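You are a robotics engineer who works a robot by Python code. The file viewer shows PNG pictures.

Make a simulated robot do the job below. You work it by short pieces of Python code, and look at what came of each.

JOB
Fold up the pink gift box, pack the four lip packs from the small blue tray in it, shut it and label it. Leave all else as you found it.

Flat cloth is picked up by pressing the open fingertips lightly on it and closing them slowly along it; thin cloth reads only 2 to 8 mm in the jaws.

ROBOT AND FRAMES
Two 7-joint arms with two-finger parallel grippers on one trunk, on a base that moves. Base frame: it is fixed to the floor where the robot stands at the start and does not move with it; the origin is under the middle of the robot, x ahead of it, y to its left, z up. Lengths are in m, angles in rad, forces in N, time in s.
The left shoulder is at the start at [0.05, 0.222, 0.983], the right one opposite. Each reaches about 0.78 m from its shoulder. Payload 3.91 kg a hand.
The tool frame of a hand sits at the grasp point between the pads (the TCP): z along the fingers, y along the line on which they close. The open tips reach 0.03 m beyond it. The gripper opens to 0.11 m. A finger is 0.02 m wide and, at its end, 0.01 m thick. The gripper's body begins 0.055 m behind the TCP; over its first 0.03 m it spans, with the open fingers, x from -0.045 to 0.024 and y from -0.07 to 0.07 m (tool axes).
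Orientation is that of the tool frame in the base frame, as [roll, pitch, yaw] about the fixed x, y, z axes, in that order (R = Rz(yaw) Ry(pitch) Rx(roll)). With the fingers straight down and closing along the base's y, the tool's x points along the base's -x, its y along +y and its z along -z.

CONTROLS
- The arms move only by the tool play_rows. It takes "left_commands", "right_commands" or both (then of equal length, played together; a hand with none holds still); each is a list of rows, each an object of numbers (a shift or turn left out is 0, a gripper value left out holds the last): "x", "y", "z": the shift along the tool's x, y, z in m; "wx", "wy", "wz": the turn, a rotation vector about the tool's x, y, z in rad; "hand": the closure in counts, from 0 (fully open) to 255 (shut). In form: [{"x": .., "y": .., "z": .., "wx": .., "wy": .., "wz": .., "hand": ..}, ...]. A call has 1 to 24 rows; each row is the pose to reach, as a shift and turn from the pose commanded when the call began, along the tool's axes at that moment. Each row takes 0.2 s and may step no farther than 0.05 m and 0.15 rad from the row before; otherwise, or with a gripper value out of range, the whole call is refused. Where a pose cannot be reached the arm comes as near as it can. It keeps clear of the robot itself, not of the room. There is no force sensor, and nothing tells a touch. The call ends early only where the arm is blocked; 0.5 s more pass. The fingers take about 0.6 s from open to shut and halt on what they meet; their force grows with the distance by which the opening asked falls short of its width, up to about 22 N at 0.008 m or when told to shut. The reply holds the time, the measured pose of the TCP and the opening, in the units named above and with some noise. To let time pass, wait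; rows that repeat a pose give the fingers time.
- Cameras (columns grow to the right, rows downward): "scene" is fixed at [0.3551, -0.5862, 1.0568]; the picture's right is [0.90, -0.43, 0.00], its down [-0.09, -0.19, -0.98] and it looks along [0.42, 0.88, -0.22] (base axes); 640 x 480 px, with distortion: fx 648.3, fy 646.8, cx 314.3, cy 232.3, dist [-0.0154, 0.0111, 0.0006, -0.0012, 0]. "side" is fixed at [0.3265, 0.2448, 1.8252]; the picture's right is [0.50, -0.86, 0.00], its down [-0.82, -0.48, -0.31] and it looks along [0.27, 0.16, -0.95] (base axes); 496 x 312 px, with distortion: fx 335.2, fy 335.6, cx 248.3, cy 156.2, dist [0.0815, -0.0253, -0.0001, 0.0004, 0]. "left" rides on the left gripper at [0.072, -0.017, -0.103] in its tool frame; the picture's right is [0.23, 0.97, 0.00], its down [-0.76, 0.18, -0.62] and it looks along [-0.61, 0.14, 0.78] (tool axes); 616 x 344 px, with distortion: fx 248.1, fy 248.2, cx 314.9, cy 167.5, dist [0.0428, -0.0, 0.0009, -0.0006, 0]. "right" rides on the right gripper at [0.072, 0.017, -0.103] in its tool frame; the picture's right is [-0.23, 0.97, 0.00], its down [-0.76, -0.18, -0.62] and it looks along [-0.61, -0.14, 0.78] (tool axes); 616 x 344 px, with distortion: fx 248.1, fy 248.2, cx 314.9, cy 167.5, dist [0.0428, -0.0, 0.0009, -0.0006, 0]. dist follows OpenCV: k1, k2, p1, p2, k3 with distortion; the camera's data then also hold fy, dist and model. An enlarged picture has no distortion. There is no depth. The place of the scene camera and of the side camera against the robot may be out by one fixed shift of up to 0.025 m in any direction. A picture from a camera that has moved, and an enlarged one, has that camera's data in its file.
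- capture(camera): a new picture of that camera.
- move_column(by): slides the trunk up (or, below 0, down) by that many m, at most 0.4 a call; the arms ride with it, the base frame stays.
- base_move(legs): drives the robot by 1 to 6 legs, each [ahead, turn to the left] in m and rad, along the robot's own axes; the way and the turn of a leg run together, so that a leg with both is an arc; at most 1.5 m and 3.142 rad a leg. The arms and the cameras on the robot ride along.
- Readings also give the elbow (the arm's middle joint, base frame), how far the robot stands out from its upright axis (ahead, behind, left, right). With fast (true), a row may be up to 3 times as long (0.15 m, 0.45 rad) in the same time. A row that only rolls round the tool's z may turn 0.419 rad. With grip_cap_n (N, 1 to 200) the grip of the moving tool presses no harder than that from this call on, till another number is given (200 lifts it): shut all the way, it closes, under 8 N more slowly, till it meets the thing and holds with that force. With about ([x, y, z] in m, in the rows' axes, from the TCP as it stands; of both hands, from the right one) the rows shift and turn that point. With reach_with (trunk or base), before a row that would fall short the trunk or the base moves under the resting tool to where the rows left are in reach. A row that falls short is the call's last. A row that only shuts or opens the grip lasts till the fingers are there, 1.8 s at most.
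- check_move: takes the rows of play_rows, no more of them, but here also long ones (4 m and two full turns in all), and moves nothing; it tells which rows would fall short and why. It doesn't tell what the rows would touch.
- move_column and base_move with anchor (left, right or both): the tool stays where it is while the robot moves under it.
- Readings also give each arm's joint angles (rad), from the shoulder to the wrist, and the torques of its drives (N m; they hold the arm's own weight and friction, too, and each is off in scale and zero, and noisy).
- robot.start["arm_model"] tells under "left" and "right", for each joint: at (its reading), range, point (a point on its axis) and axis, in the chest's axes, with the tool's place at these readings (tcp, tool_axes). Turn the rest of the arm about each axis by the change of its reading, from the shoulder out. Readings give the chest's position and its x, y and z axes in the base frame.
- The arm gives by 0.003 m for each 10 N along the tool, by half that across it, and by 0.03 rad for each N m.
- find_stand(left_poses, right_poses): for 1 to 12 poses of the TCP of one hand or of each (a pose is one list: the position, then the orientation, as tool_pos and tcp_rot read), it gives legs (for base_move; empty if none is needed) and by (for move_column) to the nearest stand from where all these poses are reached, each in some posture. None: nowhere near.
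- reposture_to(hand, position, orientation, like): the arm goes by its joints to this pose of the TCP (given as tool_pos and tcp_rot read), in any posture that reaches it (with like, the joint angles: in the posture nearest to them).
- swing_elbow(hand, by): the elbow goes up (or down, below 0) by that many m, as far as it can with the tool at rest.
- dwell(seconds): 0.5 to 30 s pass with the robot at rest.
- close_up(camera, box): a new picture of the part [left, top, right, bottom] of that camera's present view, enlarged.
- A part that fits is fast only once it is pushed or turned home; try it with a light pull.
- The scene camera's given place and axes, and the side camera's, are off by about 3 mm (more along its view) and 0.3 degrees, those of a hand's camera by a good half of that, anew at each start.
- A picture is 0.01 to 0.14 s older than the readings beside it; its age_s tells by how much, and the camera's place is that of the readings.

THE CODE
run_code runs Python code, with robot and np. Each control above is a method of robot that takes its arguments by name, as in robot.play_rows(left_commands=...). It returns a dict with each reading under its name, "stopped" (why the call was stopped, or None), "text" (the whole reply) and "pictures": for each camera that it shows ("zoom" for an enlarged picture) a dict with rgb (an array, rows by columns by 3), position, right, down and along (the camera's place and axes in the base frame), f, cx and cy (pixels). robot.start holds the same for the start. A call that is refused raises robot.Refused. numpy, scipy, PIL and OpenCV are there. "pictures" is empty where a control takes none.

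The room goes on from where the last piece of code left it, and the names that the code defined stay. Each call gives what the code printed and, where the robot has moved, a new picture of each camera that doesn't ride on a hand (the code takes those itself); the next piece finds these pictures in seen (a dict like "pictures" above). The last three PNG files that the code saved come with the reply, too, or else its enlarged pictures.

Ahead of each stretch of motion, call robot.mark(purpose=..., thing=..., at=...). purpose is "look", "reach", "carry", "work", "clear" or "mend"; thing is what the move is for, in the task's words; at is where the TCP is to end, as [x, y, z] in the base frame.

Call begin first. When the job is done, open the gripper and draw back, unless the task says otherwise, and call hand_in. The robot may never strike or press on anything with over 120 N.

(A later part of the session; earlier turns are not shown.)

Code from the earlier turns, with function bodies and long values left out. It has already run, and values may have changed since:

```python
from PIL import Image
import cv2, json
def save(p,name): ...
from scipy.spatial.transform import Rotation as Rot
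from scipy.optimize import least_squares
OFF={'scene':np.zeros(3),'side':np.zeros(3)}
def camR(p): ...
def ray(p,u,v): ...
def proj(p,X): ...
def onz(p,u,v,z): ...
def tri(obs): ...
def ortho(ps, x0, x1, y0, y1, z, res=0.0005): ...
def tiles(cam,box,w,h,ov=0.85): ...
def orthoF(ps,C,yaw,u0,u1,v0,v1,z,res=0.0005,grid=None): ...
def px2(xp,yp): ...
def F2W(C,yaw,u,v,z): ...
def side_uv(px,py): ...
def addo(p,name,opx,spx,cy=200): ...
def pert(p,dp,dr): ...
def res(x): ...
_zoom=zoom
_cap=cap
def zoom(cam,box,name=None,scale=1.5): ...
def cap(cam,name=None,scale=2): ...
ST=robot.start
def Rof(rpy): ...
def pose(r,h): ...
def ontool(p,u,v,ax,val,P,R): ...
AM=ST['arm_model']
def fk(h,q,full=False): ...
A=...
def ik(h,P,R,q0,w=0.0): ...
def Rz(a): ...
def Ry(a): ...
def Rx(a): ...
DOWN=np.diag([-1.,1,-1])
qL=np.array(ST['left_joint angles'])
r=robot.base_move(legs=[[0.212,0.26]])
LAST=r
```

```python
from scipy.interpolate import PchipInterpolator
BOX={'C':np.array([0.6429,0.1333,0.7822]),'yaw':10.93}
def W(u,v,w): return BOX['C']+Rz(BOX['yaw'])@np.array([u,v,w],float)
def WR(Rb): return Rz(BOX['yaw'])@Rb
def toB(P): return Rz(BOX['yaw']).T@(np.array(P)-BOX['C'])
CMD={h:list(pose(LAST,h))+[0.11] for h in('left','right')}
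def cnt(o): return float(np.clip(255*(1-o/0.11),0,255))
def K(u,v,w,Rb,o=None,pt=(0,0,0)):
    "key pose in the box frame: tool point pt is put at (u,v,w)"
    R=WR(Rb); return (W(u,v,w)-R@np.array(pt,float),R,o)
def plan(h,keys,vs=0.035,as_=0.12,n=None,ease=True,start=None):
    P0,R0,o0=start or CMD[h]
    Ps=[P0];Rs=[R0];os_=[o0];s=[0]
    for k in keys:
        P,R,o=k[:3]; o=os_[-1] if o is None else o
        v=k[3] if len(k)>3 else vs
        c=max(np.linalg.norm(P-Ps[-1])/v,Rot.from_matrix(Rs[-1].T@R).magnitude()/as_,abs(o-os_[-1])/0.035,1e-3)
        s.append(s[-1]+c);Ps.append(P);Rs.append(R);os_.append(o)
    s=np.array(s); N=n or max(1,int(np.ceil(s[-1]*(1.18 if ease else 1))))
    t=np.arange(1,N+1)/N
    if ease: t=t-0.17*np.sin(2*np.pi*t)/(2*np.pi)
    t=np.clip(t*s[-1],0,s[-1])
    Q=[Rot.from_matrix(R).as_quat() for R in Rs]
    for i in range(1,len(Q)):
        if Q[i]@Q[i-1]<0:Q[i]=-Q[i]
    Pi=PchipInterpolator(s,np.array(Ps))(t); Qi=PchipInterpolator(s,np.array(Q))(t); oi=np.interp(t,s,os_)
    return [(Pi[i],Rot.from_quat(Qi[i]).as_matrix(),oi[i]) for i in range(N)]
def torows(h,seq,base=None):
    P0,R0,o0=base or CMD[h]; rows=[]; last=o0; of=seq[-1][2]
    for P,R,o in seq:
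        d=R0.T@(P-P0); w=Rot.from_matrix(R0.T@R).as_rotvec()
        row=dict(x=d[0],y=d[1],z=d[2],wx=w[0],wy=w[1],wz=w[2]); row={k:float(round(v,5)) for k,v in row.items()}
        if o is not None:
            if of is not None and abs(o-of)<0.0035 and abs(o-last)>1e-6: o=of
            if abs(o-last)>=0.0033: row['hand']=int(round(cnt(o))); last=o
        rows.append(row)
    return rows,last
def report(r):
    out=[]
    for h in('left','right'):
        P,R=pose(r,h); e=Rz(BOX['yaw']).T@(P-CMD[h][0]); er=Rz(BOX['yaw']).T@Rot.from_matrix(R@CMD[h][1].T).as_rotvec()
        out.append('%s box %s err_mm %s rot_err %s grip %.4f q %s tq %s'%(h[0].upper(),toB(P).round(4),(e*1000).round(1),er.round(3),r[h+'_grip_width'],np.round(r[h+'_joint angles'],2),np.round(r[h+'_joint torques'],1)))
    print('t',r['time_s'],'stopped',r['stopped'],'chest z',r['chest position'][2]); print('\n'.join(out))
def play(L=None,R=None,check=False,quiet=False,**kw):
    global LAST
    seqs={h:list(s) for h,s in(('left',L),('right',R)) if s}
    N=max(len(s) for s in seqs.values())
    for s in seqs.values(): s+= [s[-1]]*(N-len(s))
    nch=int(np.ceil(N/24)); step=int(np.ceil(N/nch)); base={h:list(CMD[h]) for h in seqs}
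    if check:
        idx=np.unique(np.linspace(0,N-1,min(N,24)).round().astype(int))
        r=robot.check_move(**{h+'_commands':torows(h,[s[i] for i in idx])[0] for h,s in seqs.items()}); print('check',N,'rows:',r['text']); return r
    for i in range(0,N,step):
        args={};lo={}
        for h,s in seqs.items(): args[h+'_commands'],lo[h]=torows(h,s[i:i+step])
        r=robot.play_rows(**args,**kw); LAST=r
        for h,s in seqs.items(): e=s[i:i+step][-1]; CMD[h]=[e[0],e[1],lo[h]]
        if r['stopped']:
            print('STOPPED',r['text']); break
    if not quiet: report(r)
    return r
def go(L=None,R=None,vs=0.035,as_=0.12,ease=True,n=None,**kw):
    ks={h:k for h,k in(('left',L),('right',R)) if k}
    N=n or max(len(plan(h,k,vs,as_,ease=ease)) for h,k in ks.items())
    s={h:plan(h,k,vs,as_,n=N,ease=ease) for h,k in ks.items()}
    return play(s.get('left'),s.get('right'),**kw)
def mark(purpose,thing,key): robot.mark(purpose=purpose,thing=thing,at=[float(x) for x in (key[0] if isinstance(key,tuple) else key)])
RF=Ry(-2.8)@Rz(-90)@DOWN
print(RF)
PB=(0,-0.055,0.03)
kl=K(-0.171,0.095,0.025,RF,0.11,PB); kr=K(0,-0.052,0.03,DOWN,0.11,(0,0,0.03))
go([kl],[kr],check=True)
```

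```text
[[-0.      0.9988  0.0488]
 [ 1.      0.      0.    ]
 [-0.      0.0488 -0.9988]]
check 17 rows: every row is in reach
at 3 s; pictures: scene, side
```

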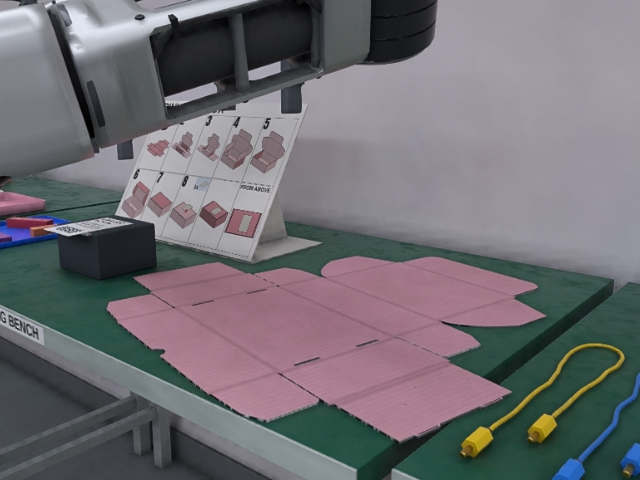

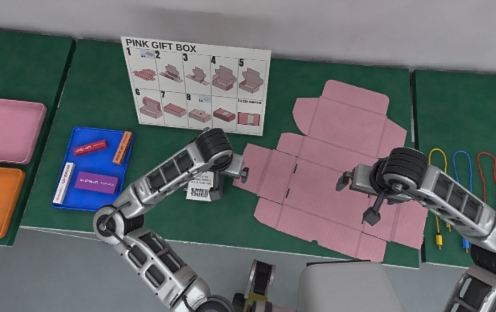

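```python
mark('reach','pink gift box',kl)
go([kl],[kr])
def over(p,lines,name,scale=2,col=(255,255,0)):
    im=cv2.resize(p['rgb'],None,fx=scale,fy=scale,interpolation=cv2.INTER_CUBIC)
    for L in lines:
        L=np.array(L,float); pts=np.concatenate([np.linspace(L[i],L[i+1],12) for i in range(len(L)-1)])
        pts=pts[(pts-p['position'])@np.array(p['along'])>0.02]
        if len(pts)<2: continue
        uv=(proj(p,pts)+0.5)*scale-0.5
        if np.abs(uv).max()<20000: cv2.polylines(im,[np.round(uv*16).astype(np.int32)],False,col,1,cv2.LINE_AA,4)
    Image.fromarray(im).save(name)
def orthoB(ps,u0,u1,v0,v1,w=0,res=0.0003,name='a.png',g=0.02):
    im=orthoF(ps,BOX['C'],np.radians(BOX['yaw']),u0,u1,v0,v1,BOX['C'][2]+w,res).copy()
    for u in np.arange(np.ceil(u0/g)*g,u1,g):
        for v in np.arange(np.ceil(v0/g)*g,v1,g):
            c=(int(round((v1-v)/res)),int(round((u1-u)/res))); cv2.drawMarker(im,c,(255,255,0),cv2.MARKER_CROSS,5,1)
        cv2.putText(im,'%d'%round(u*1000),(2,int((u1-u)/res)+4),0,0.45,(255,255,0),1)
    for v in np.arange(np.ceil(v0/g)*g,v1,g): cv2.putText(im,'%d'%round(v*1000),(int((v1-v)/res)-12,im.shape[0]-4),0,0.45,(255,255,0),1)
    Image.fromarray(im).save(name); return im
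pl=cap('left'); pr=cap('right')
zl=[zoom('left',[0,0,616,344])]+[zoom('left',[x,y,x+250,y+140]) for x in(0,183,366) for y in(0,110)]
zr=[zoom('right',[0,0,616,344])]+[zoom('right',[x,y,x+250,y+140]) for x in(0,183,366) for y in(0,110)]
orthoB(zl,-0.22,0.04,-0.06,0.26,name='a.png'); orthoB(zr,-0.14,0.12,-0.22,0.14,name='b.png'); cap('left','c.png')
```

```text
t 7.3 stopped None chest z 1.0601
L box [-0.1177  0.0949  0.0579] err_mm [-0.2 -0.1  0.2] rot_err [0.001 0.002 0.003] grip 0.1099 q [ 1.38  0.62 -1.48  2.17  1.38 -1.64 -0.11] tq [11.5  0.5  5.4  0.7 -0.2  0.1  0.2]
R box [-0.001  -0.0543  0.0599] err_mm [-1.  -2.3 -0.1] rot_err [ 0.001 -0.001 -0.   ] grip 0.1100 q [ 1.57  0.43 -1.65  1.66 -1.58  1.48 -1.84] tq [10.1  1.4  5.8 -0.4 -0.2 -0.1 -0.1]
at 7 s; pictures: scene, side, a.png, b.png, c.png
```

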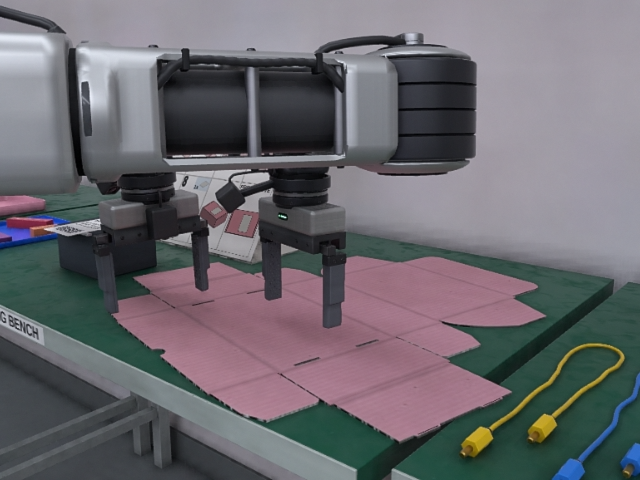

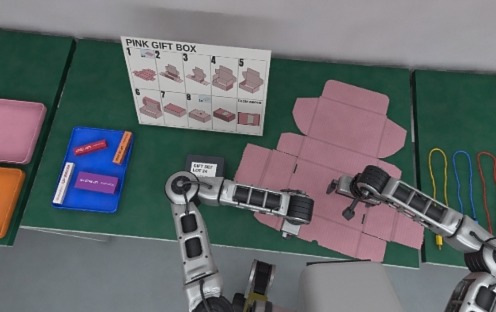

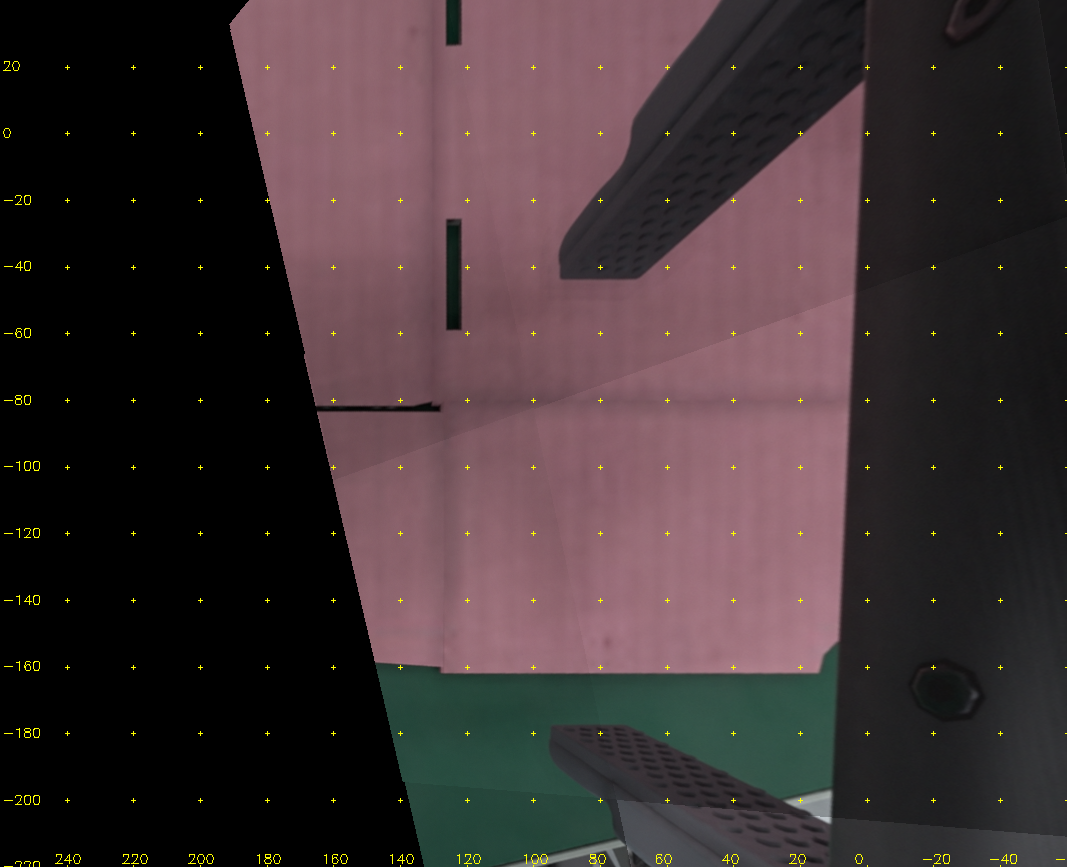

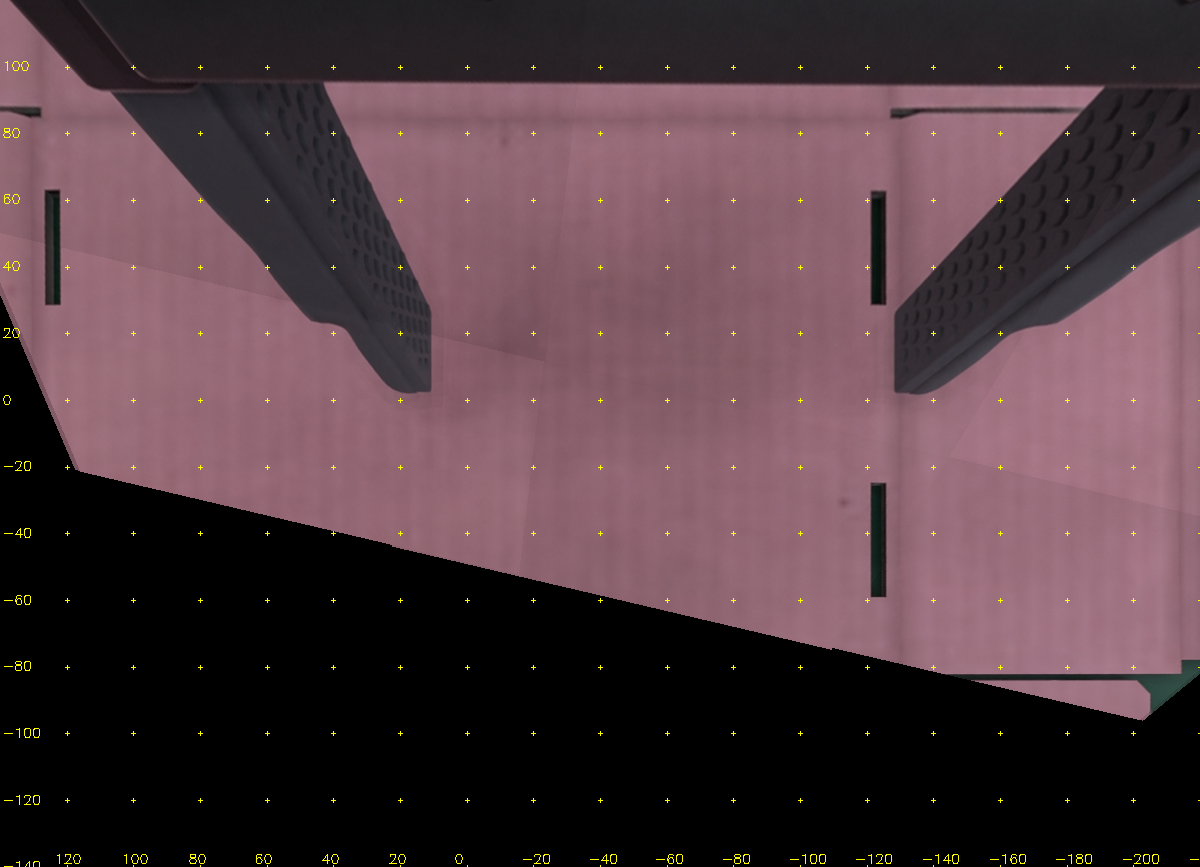

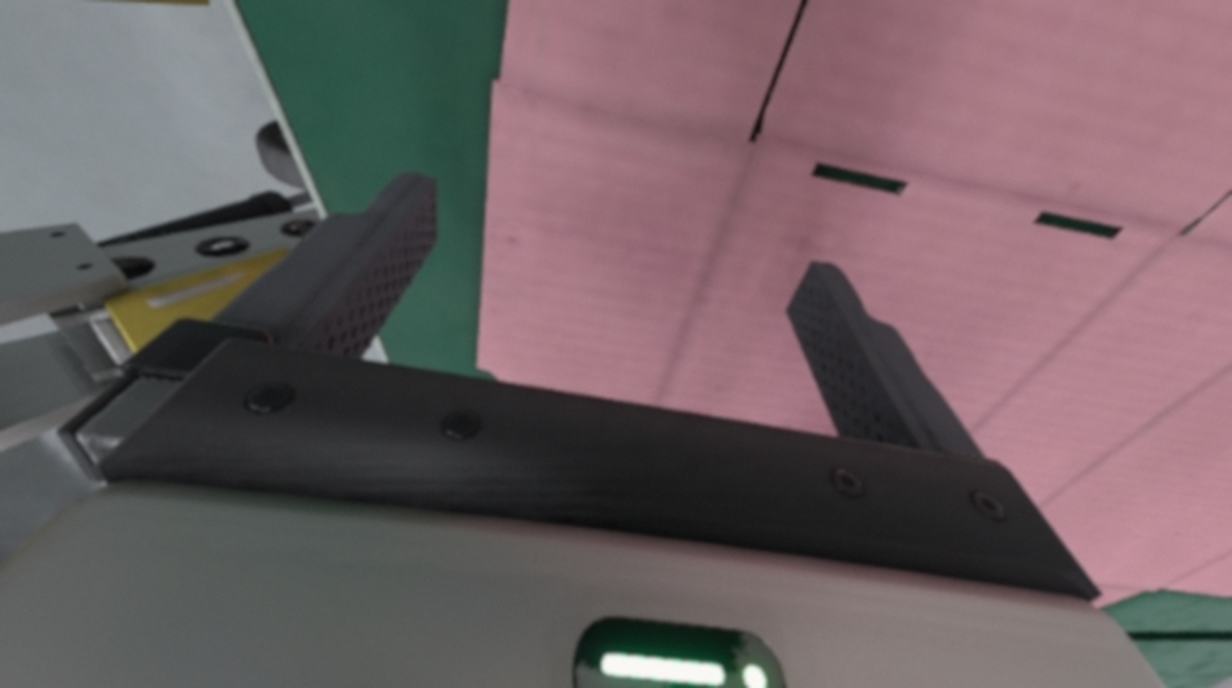

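```python
VIEW1=dict(zl=zl,zr=zr,read=LAST)
kr=K(0.001,-0.048,-0.004,DOWN,0.11,(0,0,0.03))
mark('work','pink gift box',kr)
go(R=[K(0.001,-0.048,0.008,DOWN,0.11,(0,0,0.03)),kr+(0.005,)],vs=0.015)
zoom('scene',[240,240,400,360],'a.png',1.5)
```

```text
t 8.4 stopped None chest z 1.0603
L box [-0.1183  0.0932  0.0585] err_mm [-0.7 -1.8  0.8] rot_err [0.003 0.001 0.004] grip 0.1099 q [ 1.38  0.62 -1.48  2.17  1.38 -1.64 -0.11] tq [11.5  0.2  5.2  0.5 -0.2  0.1  0.1]
R box [ 0.0019 -0.0491  0.0304] err_mm [ 0.9 -1.1  4.4] rot_err [-0.001 -0.003 -0.001] grip 0.1100 q [ 1.52  0.4  -1.68  1.62 -1.63  1.44 -1.84] tq [ 6.9  1.4  3.9 -1.7 -0.6 -0.5 -0.3]
at 8 s; pictures: scene, side, a.png
```

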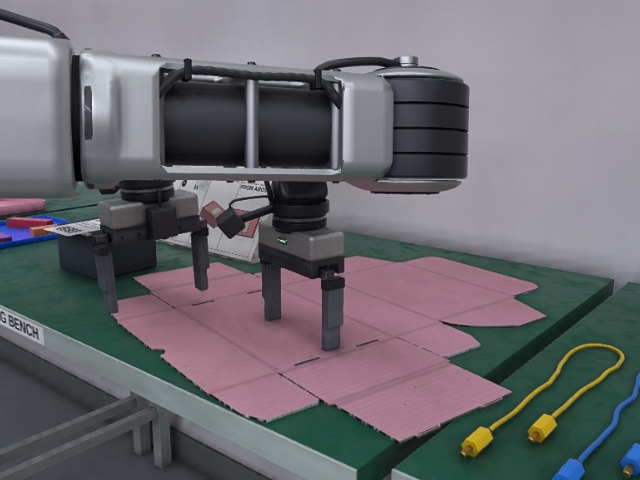

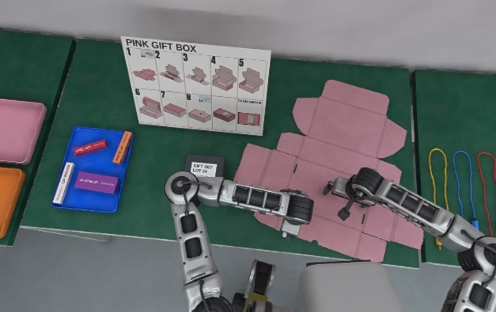

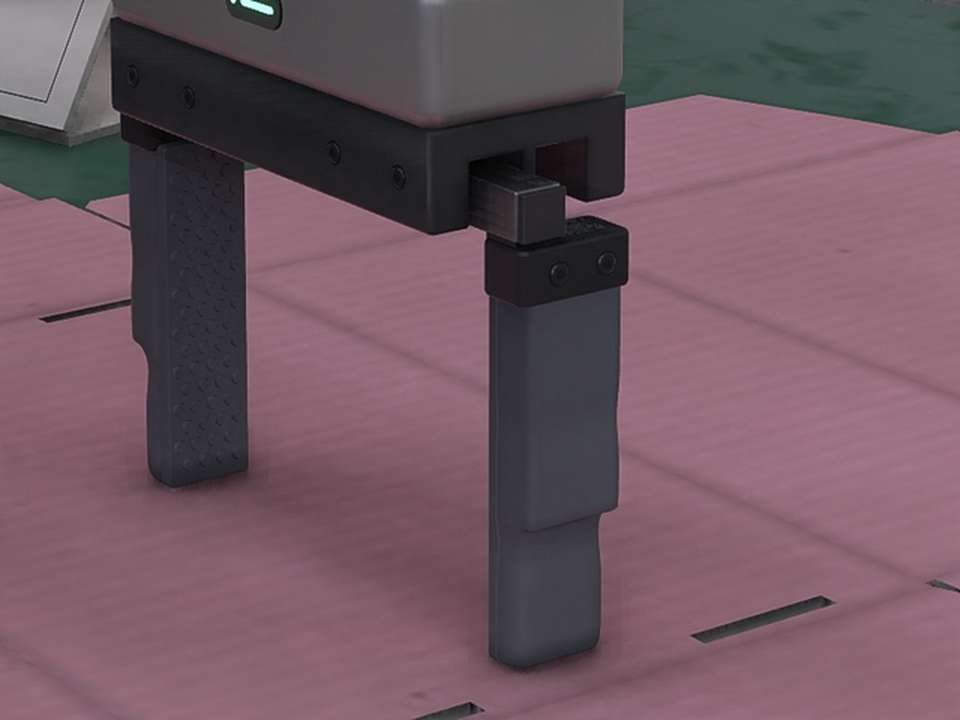

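```python
BOX['C']=BOX['C']+np.array([0,0,0.0003])
kl=K(-0.169,0.095,-0.0026,RF,0.11,PB)
mark('reach','front wall of the pink gift box',kl)
go([K(-0.1695,0.095,0.006,RF,0.11,PB),kl+(0.005,)],vs=0.015)
P,R,_=CMD['left']
play([(P,R,0.082)]*2,grip_cap_n=3)
zoom('left',[130,40,330,160],'a.png',2); zoom('scene',[70,260,177,340],'b.png',1.5)
```

```text
t 9.5 stopped None chest z 1.0601
L box [-0.1155  0.0957  0.0302] err_mm [-0.   0.7  0.1] rot_err [0.003 0.001 0.004] grip 0.1099 q [ 1.33  0.62 -1.52  2.15  1.31 -1.6  -0.12] tq [11.4 -0.4  5.3  0.8 -0.2  0.1  0.2]
R box [ 0.0019 -0.0491  0.03  ] err_mm [ 0.9 -1.1  4.3] rot_err [-0.001 -0.001 -0.001] grip 0.1100 q [ 1.52  0.4  -1.68  1.62 -1.63  1.44 -1.85] tq [ 7.5  2.2  4.1 -1.3 -0.6 -0.4 -0.2]
t 11.9 stopped None chest z 1.0601
L box [-0.1175  0.0955  0.0304] err_mm [-2.   0.5  0.3] rot_err [ 0.     0.007 -0.004] grip 0.0827 q [ 1.33  0.63 -1.52  2.15  1.31 -1.6  -0.13] tq [13.6 -0.1  6.  -0.2 -1.2  0.2  0.2]
R box [ 0.0028 -0.0479  0.0314] err_mm [1.8 0.1 5.7] rot_err [-0.001 -0.003 -0.004] grip 0.1099 q [ 1.52  0.4  -1.68  1.62 -1.63  1.44 -1.85] tq [ 7.4  0.9  3.8 -0.2 -0.3 -0.3 -0.1]
at 12 s; pictures: scene, side, a.png, b.png
```

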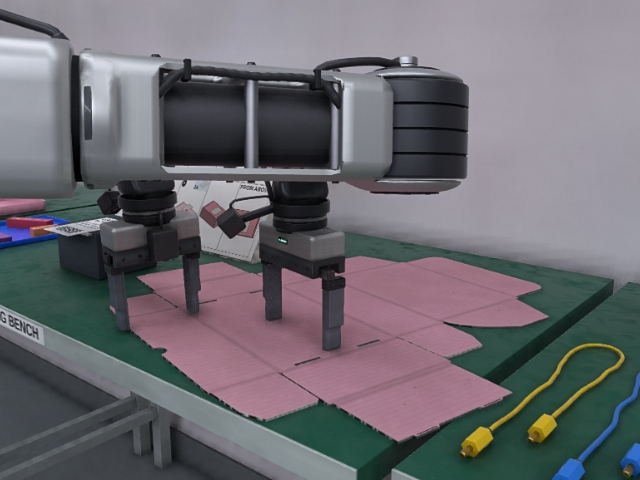

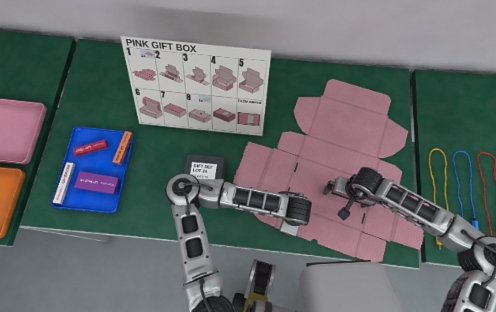

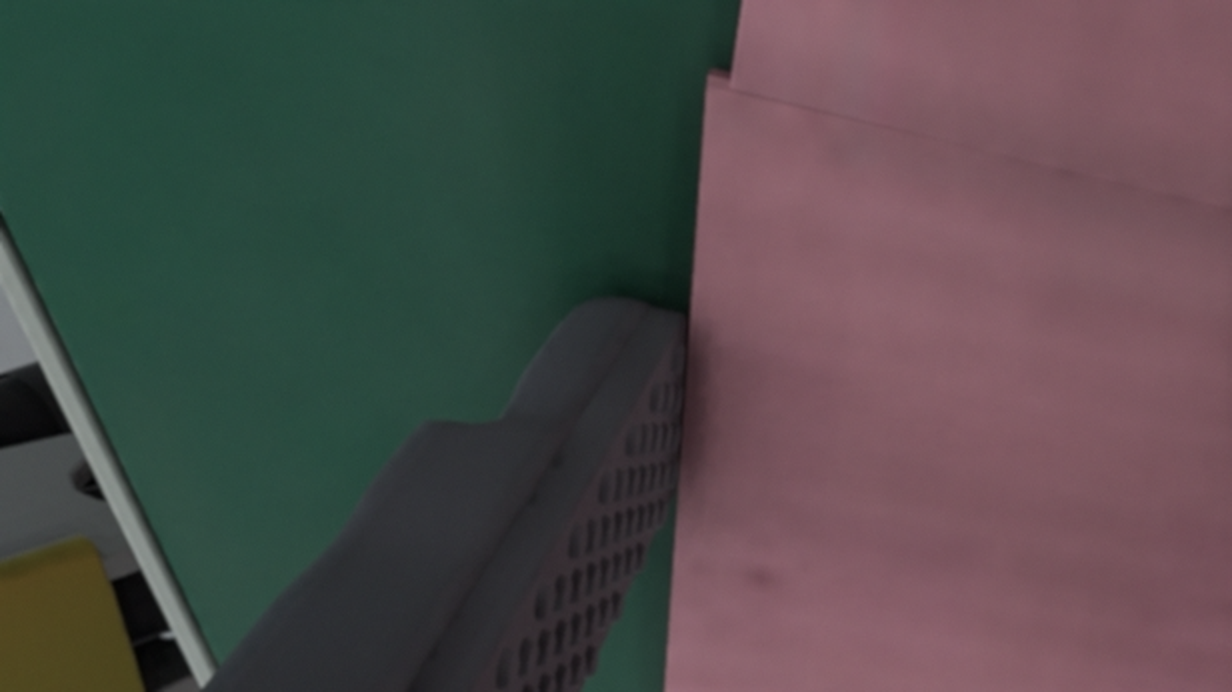

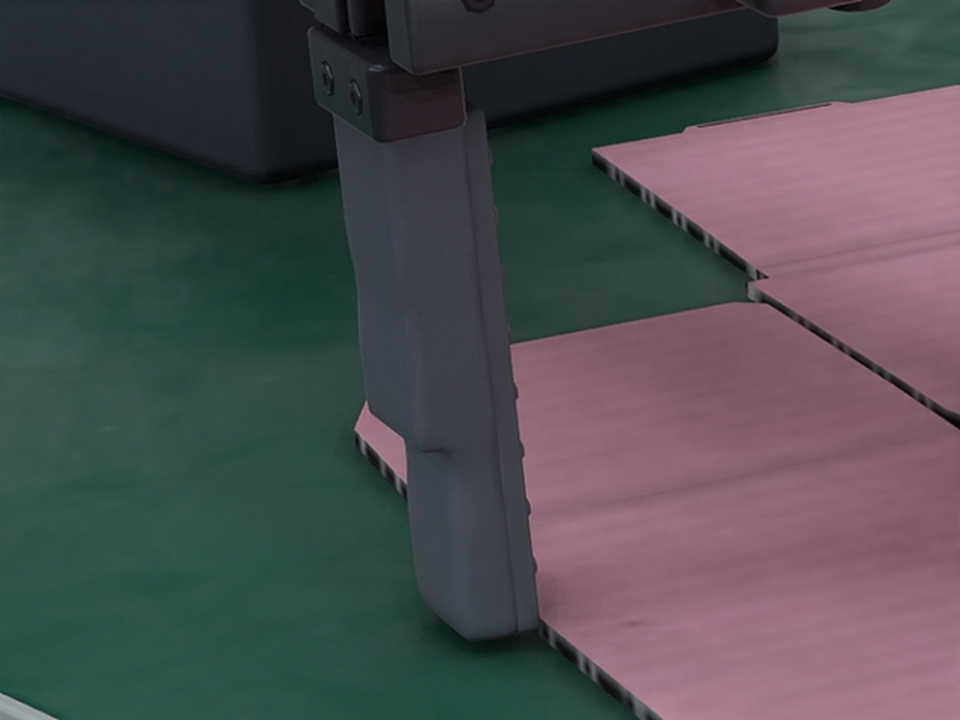

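```python
def hingeK(uh,v,r,th,Rb,o,pt,w0=0,dw=0):
    t=np.radians(th); return K(uh-r*np.cos(t),v,w0+r*np.sin(t)+dw,Rb,o,pt)
PB82=(0,-0.041,0.03)
P,R,_=CMD['left']; b=toB(P+R@np.array(PB82)); print(b)
uh=b[0]+0.0795
ks=[hingeK(uh,0.095,0.0795-0.0015*th/32,th,RF,0.082,PB82,w0=0,dw=b[2]) for th in (4,8,14,20,26,32)]
mark('work','front wall of the pink gift box',ks[-1])
go(ks,vs=0.008)
zoom('left',[130,20,380,170],'a.png',2); zoom('scene',[70,230,290,400],'b.png',1.5)
```

```text
[-0.155   0.095  -0.0019]
t 13.7 stopped None chest z 1.0601
L box [-0.1026  0.0947  0.0728] err_mm [-0.4 -0.3  1.4] rot_err [ 0.001  0.001 -0.001] grip 0.0820 q [ 1.4   0.61 -1.44  2.12  1.42 -1.66 -0.16] tq [12.9  0.5  5.6  0.1 -0.  -0.   0.1]
R box [ 0.0029 -0.0478  0.0313] err_mm [1.9 0.2 5.6] rot_err [-0.001 -0.003 -0.004] grip 0.1099 q [ 1.52  0.4  -1.68  1.62 -1.63  1.44 -1.84] tq [ 6.8  1.4  3.6 -0.6 -0.3 -0.4 -0.2]
at 14 s; pictures: scene, side, a.png, b.png
```

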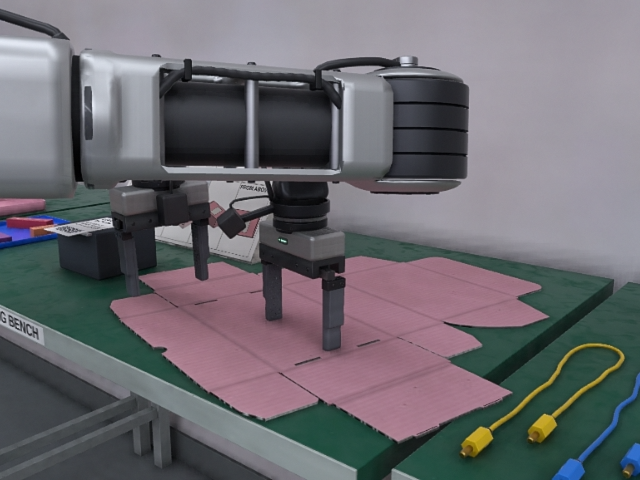

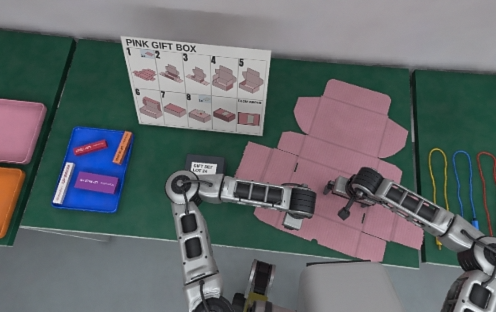

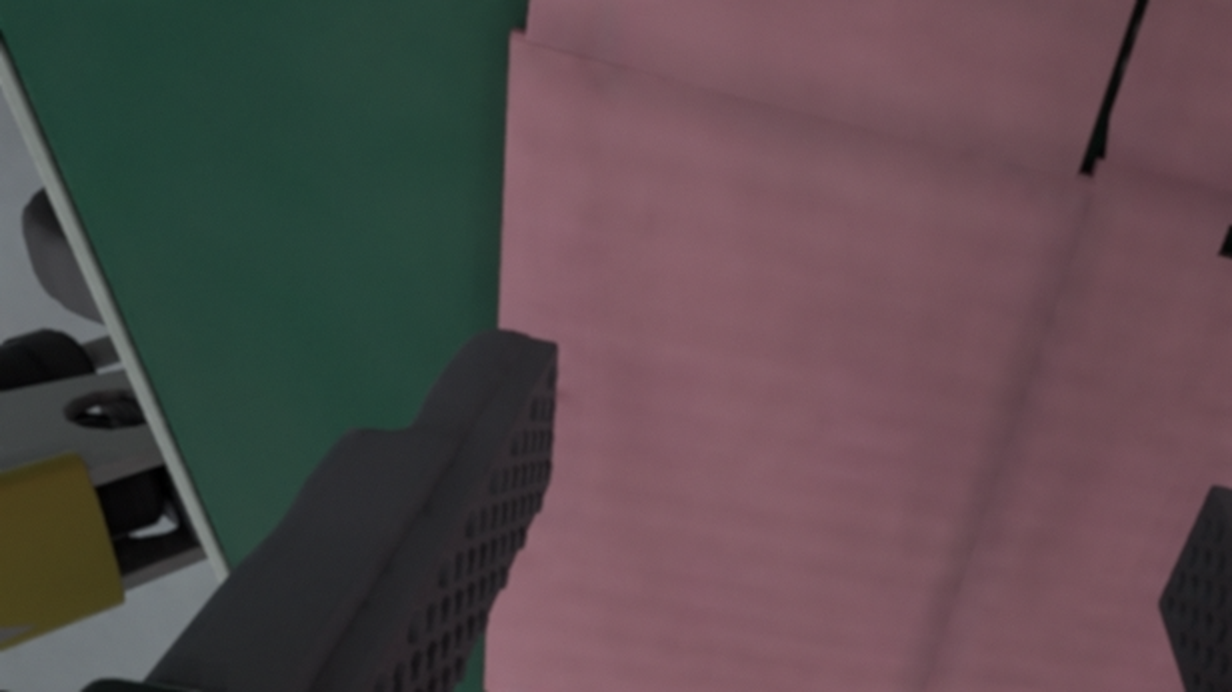

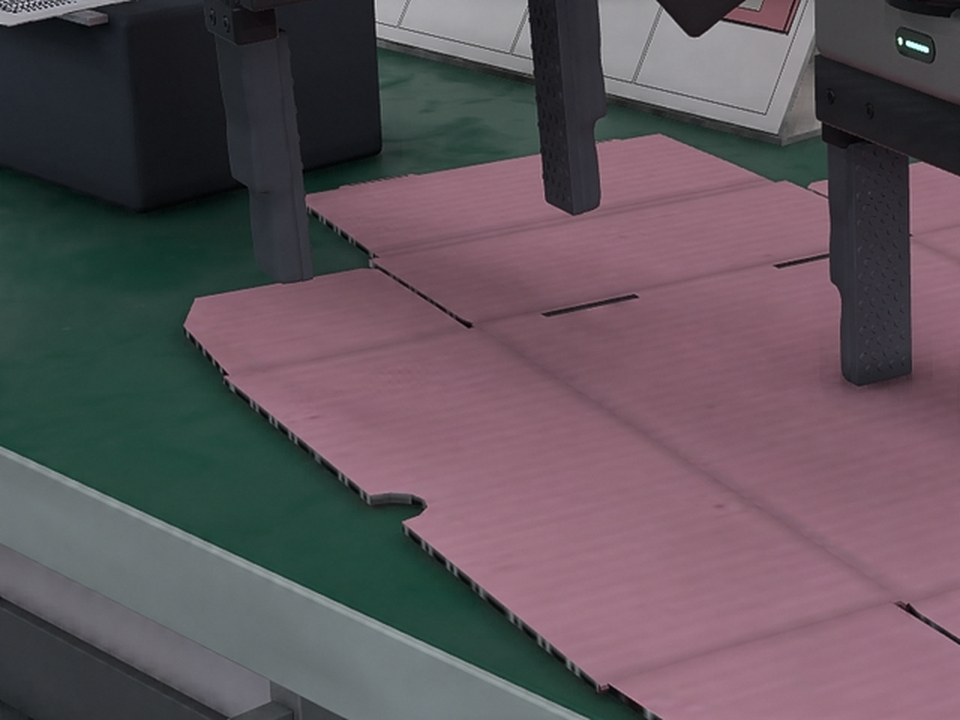

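```python
def handtiles(h): return [zoom(h,[0,0,616,344])]+[zoom(h,[x,y,x+250,y+140]) for x in(0,183,366) for y in(0,110)]
zl=handtiles('left'); zr=handtiles('right')
orthoB(zl,-0.22,0.10,-0.02,0.26,name='a.png'); orthoB(zr,-0.10,0.12,-0.22,0.14,name='b.png')
zoom('scene',[100,285,207,365],'c.png',2)
```

```text
at 14 s; pictures: a.png, b.png, c.png
```

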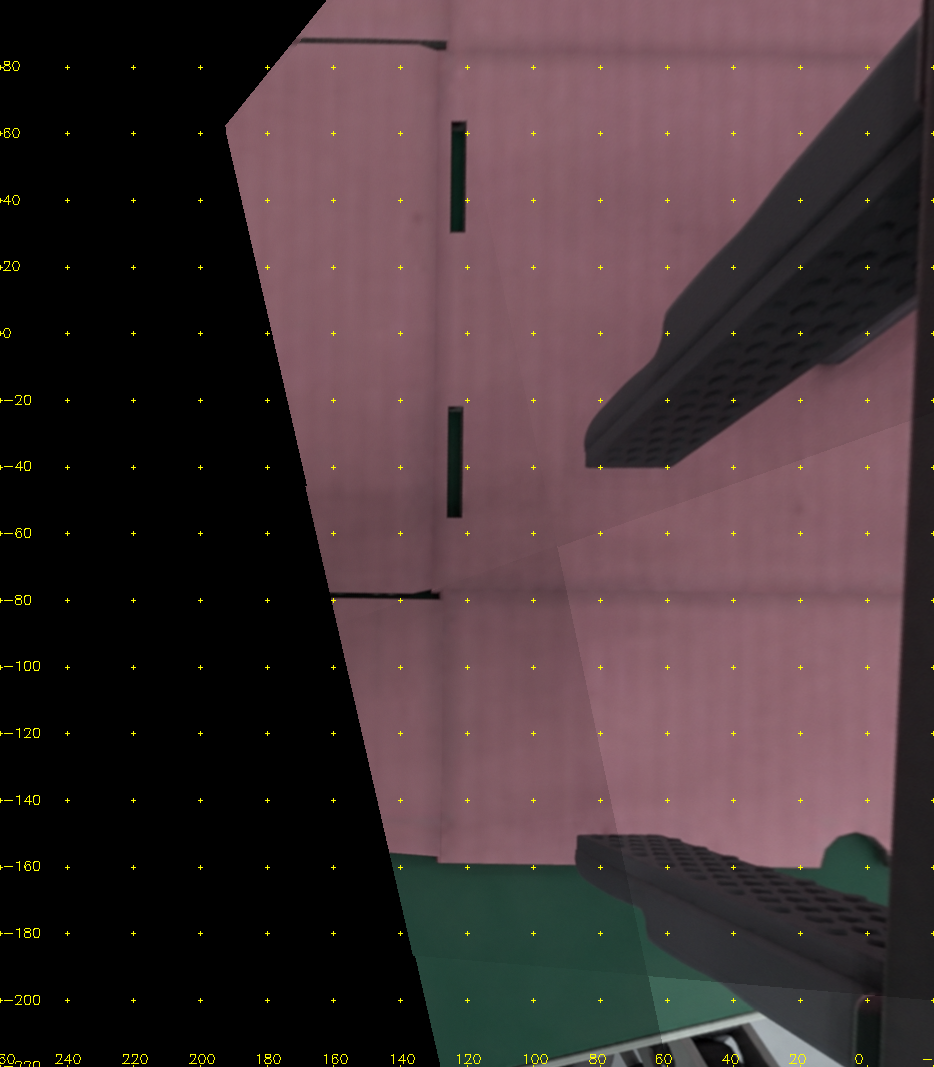

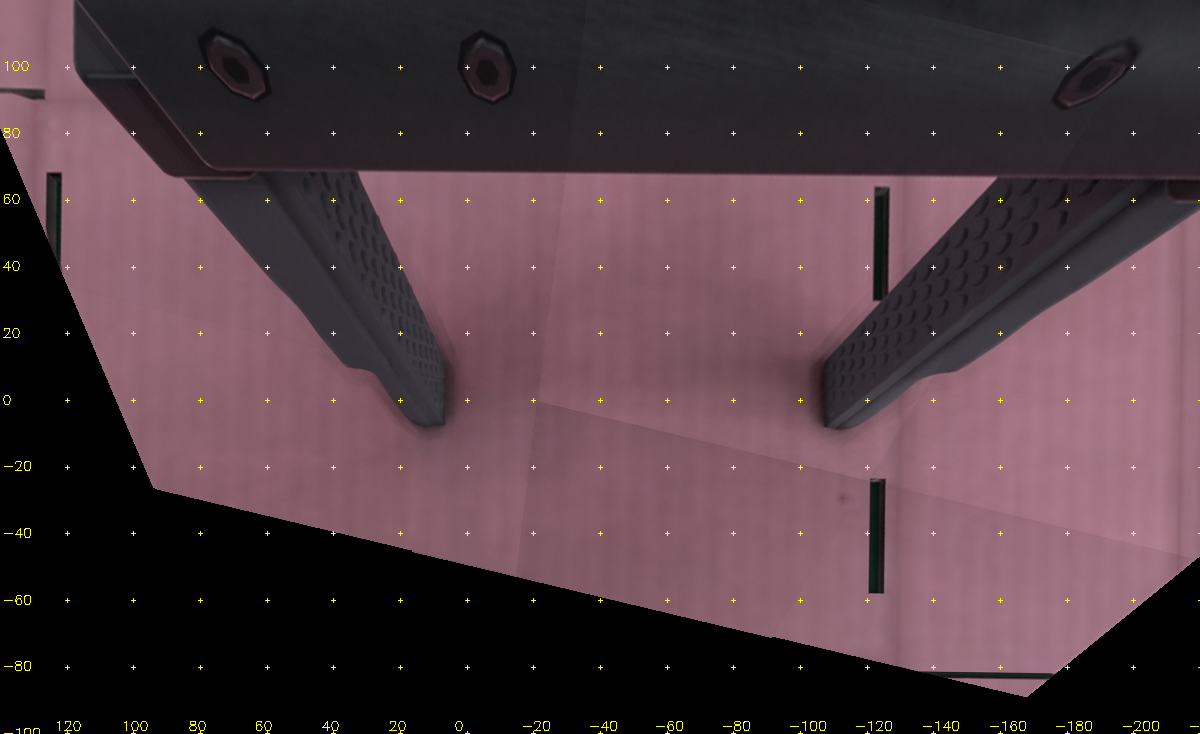

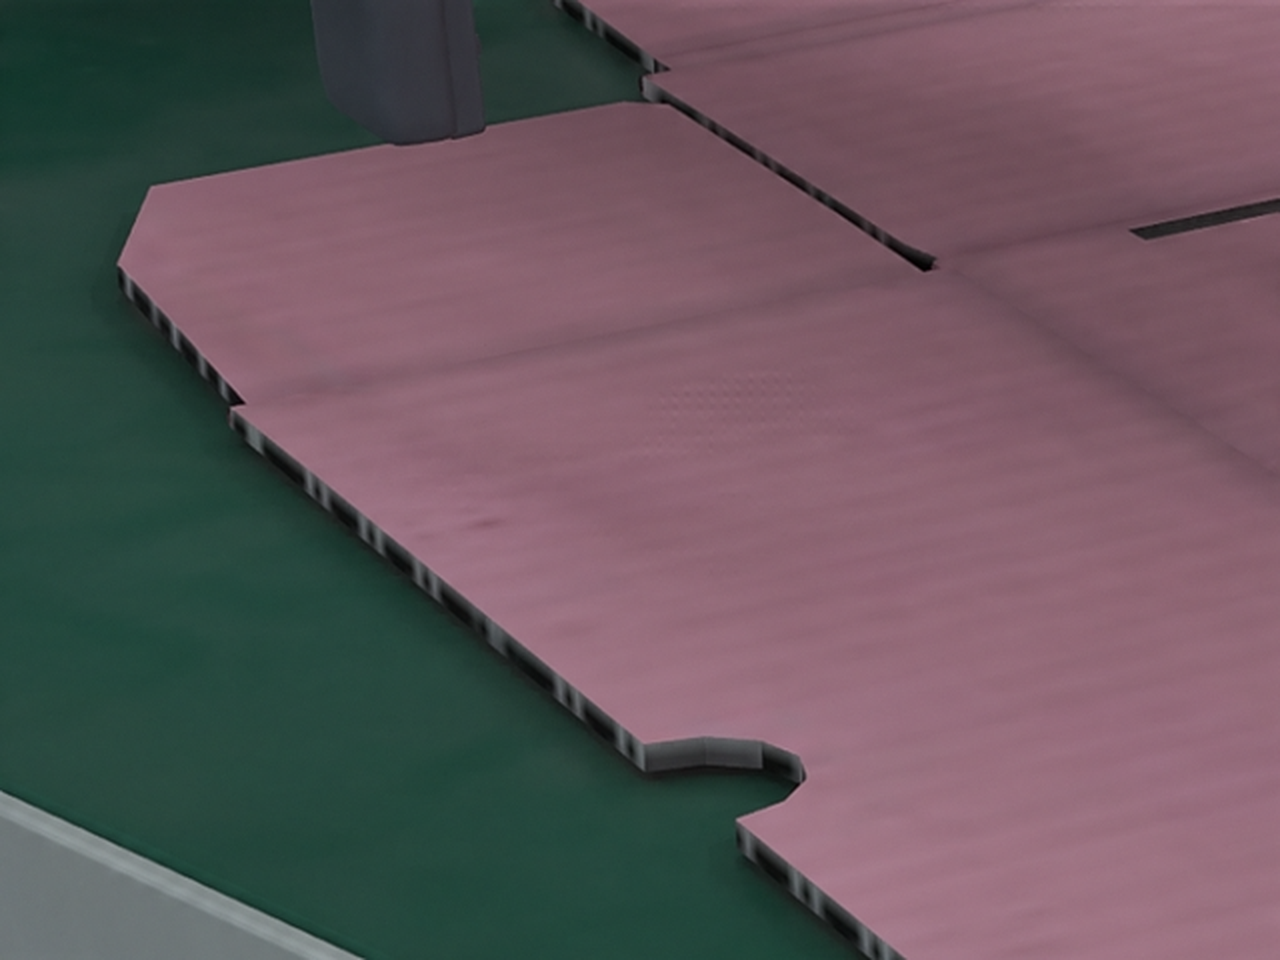

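```python
HC={'left':np.zeros(3),'right':np.array([0,0.001,0.0027])}
def _fix(cam,p):
    if cam in OFF: p['off']=OFF[cam]
    else: p['off']=Rof(LAST[cam+'_tcp_rot'])@HC[cam]
    return p
def zoom(cam,box,name=None,scale=1.5): return _fix(cam,_zoom(cam,box,name,scale))
def cap(cam,name=None,scale=2): return _fix(cam,_cap(cam,name,scale))
def shiftbox(du,dv,dyaw): 
    BOX['C']=W(du,dv,0); BOX['yaw']+=dyaw
shiftbox(0.003,0.001,-0.85)
def RFt(t): return Ry(-t)@Rz(-90)@DOWN
def PBo(o,s=-1): return (0,s*o/2,0.03)
P,R,_=CMD['right']
kl=K(-0.1665,0.095,-0.0036,RFt(2.3),0.11,PBo(0.11))
mark('mend','front wall of the pink gift box',kl)
go([K(-0.169,0.095,0.012,RFt(2.3),0.11,PBo(0.11)),kl+(0.006,)],[(P-[0,0,0.003],R,None)],vs=0.015,grip_cap_n=200)
P,R,_=CMD['left']
play([(P,R,0.09)]*2,grip_cap_n=3)
zoom('scene',[90,290,170,350],'a.png',1.5)
```

```text
t 15.0 stopped None chest z 1.0596
L box [-0.1147  0.0946  0.0306] err_mm [-1.9 -0.4  2. ] rot_err [-0.    -0.006 -0.001] grip 0.1099 q [ 1.32  0.63 -1.51  2.13  1.31 -1.59 -0.17] tq [11.4 -0.1  5.2  0.1 -0.6  0.   0.1]
R box [ 0.0006 -0.0488  0.0313] err_mm [1.9 0.2 8.6] rot_err [-0.001 -0.003 -0.004] grip 0.1099 q [ 1.51  0.4  -1.68  1.61 -1.63  1.44 -1.85] tq [ 5.   0.   2.6 -1.  -0.5 -0.7 -0.2]
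t 20.4 stopped None chest z 1.0595
L box [-0.1145  0.0952  0.0282] err_mm [-1.7  0.2 -0.4] rot_err [ 0.003  0.01  -0.001] grip 0.0960 q [ 1.32  0.62 -1.51  2.12  1.32 -1.6  -0.18] tq [12.9  0.5  5.8 -0.  -1.2  0.2  0.1]
R box [ 0.0006 -0.0488  0.0313] err_mm [1.9 0.2 8.6] rot_err [-0.001 -0.003 -0.004] grip 0.1099 q [ 1.51  0.4  -1.68  1.61 -1.63  1.44 -1.85] tq [ 5.4  0.6  2.5 -0.6 -0.5 -0.7 -0.3]
at 20 s; pictures: scene, side, a.png
```

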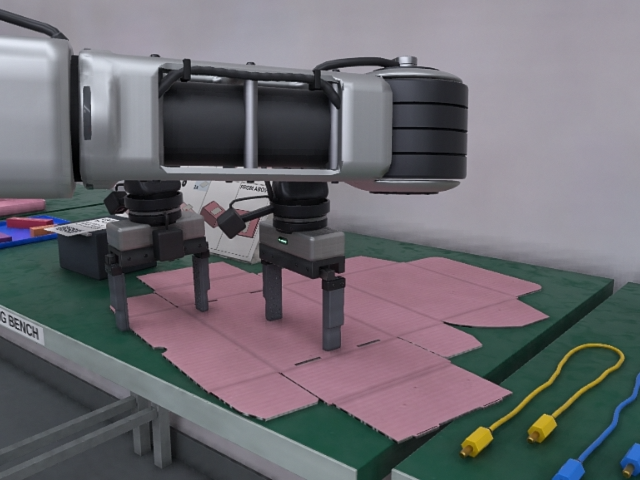

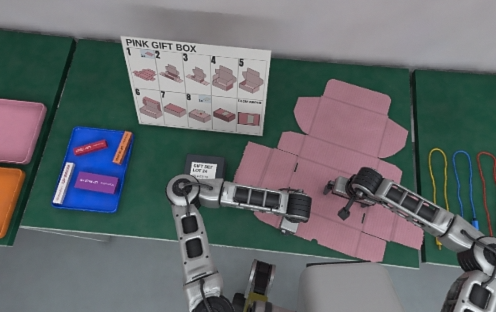

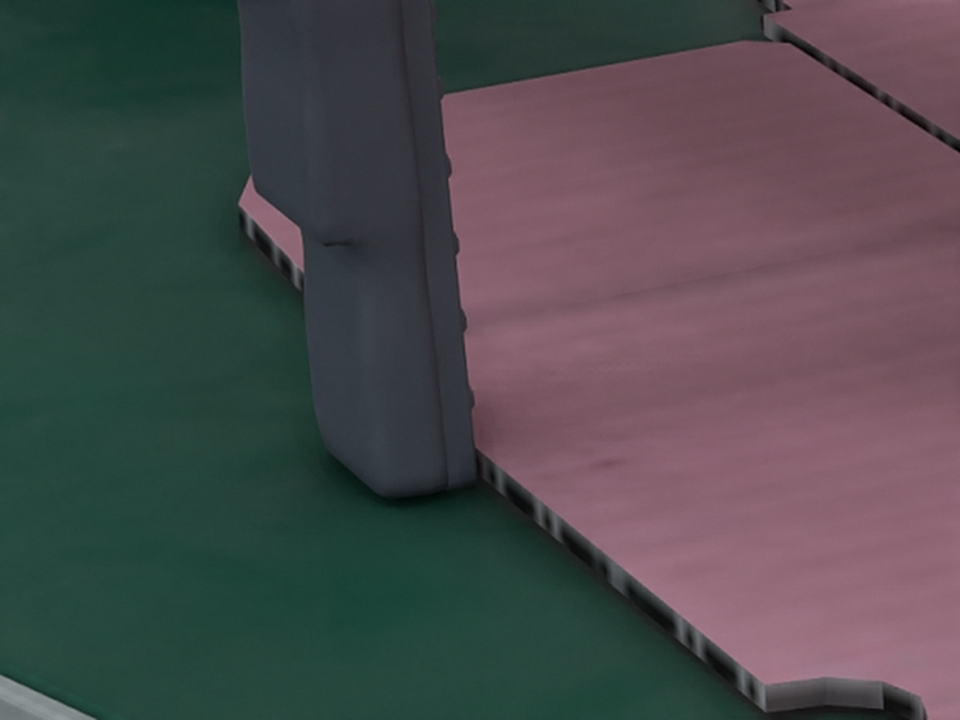

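```python
o=0.096; P,R,_=CMD['left']; b=toB(P+R@np.array(PBo(o))); print(b)
seq=[K(b[0]+0.0815-np.sqrt(0.0815**2-l*l),0.095,b[2]+l,RFt(t),0.09,PBo(o)) for l,t in[(0.003,6),(0.006,13),(0.009,20.5),(0.012,28)]]
play(seq,check=True)
play(seq)
zoom('scene',[70,260,203,360],'a.png',1.5); zoom('left',[130,20,380,170],'b.png',2)
```

```text
[-0.1595  0.095  -0.0033]
check 4 rows: every row is in reach
t 21.7 stopped None chest z 1.057
L box [-0.1317  0.0952  0.0574] err_mm [-1.4  0.2 -0.3] rot_err [ 0.001  0.003 -0.005] grip 0.0927 q [ 1.37  0.66 -1.61  2.48  0.86 -1.66  0.13] tq [12.4 -0.6  6.1  0.  -1.8  0.2  0.2]
R box [ 0.0011 -0.0511  0.0314] err_mm [ 2.4 -2.1  8.7] rot_err [-0.001 -0.003 -0.006] grip 0.1096 q [ 1.52  0.4  -1.68  1.62 -1.63  1.44 -1.84] tq [ 5.2  1.4  2.3 -0.2 -0.4 -0.6 -0.3]
at 22 s; pictures: scene, side, a.png, b.png
```

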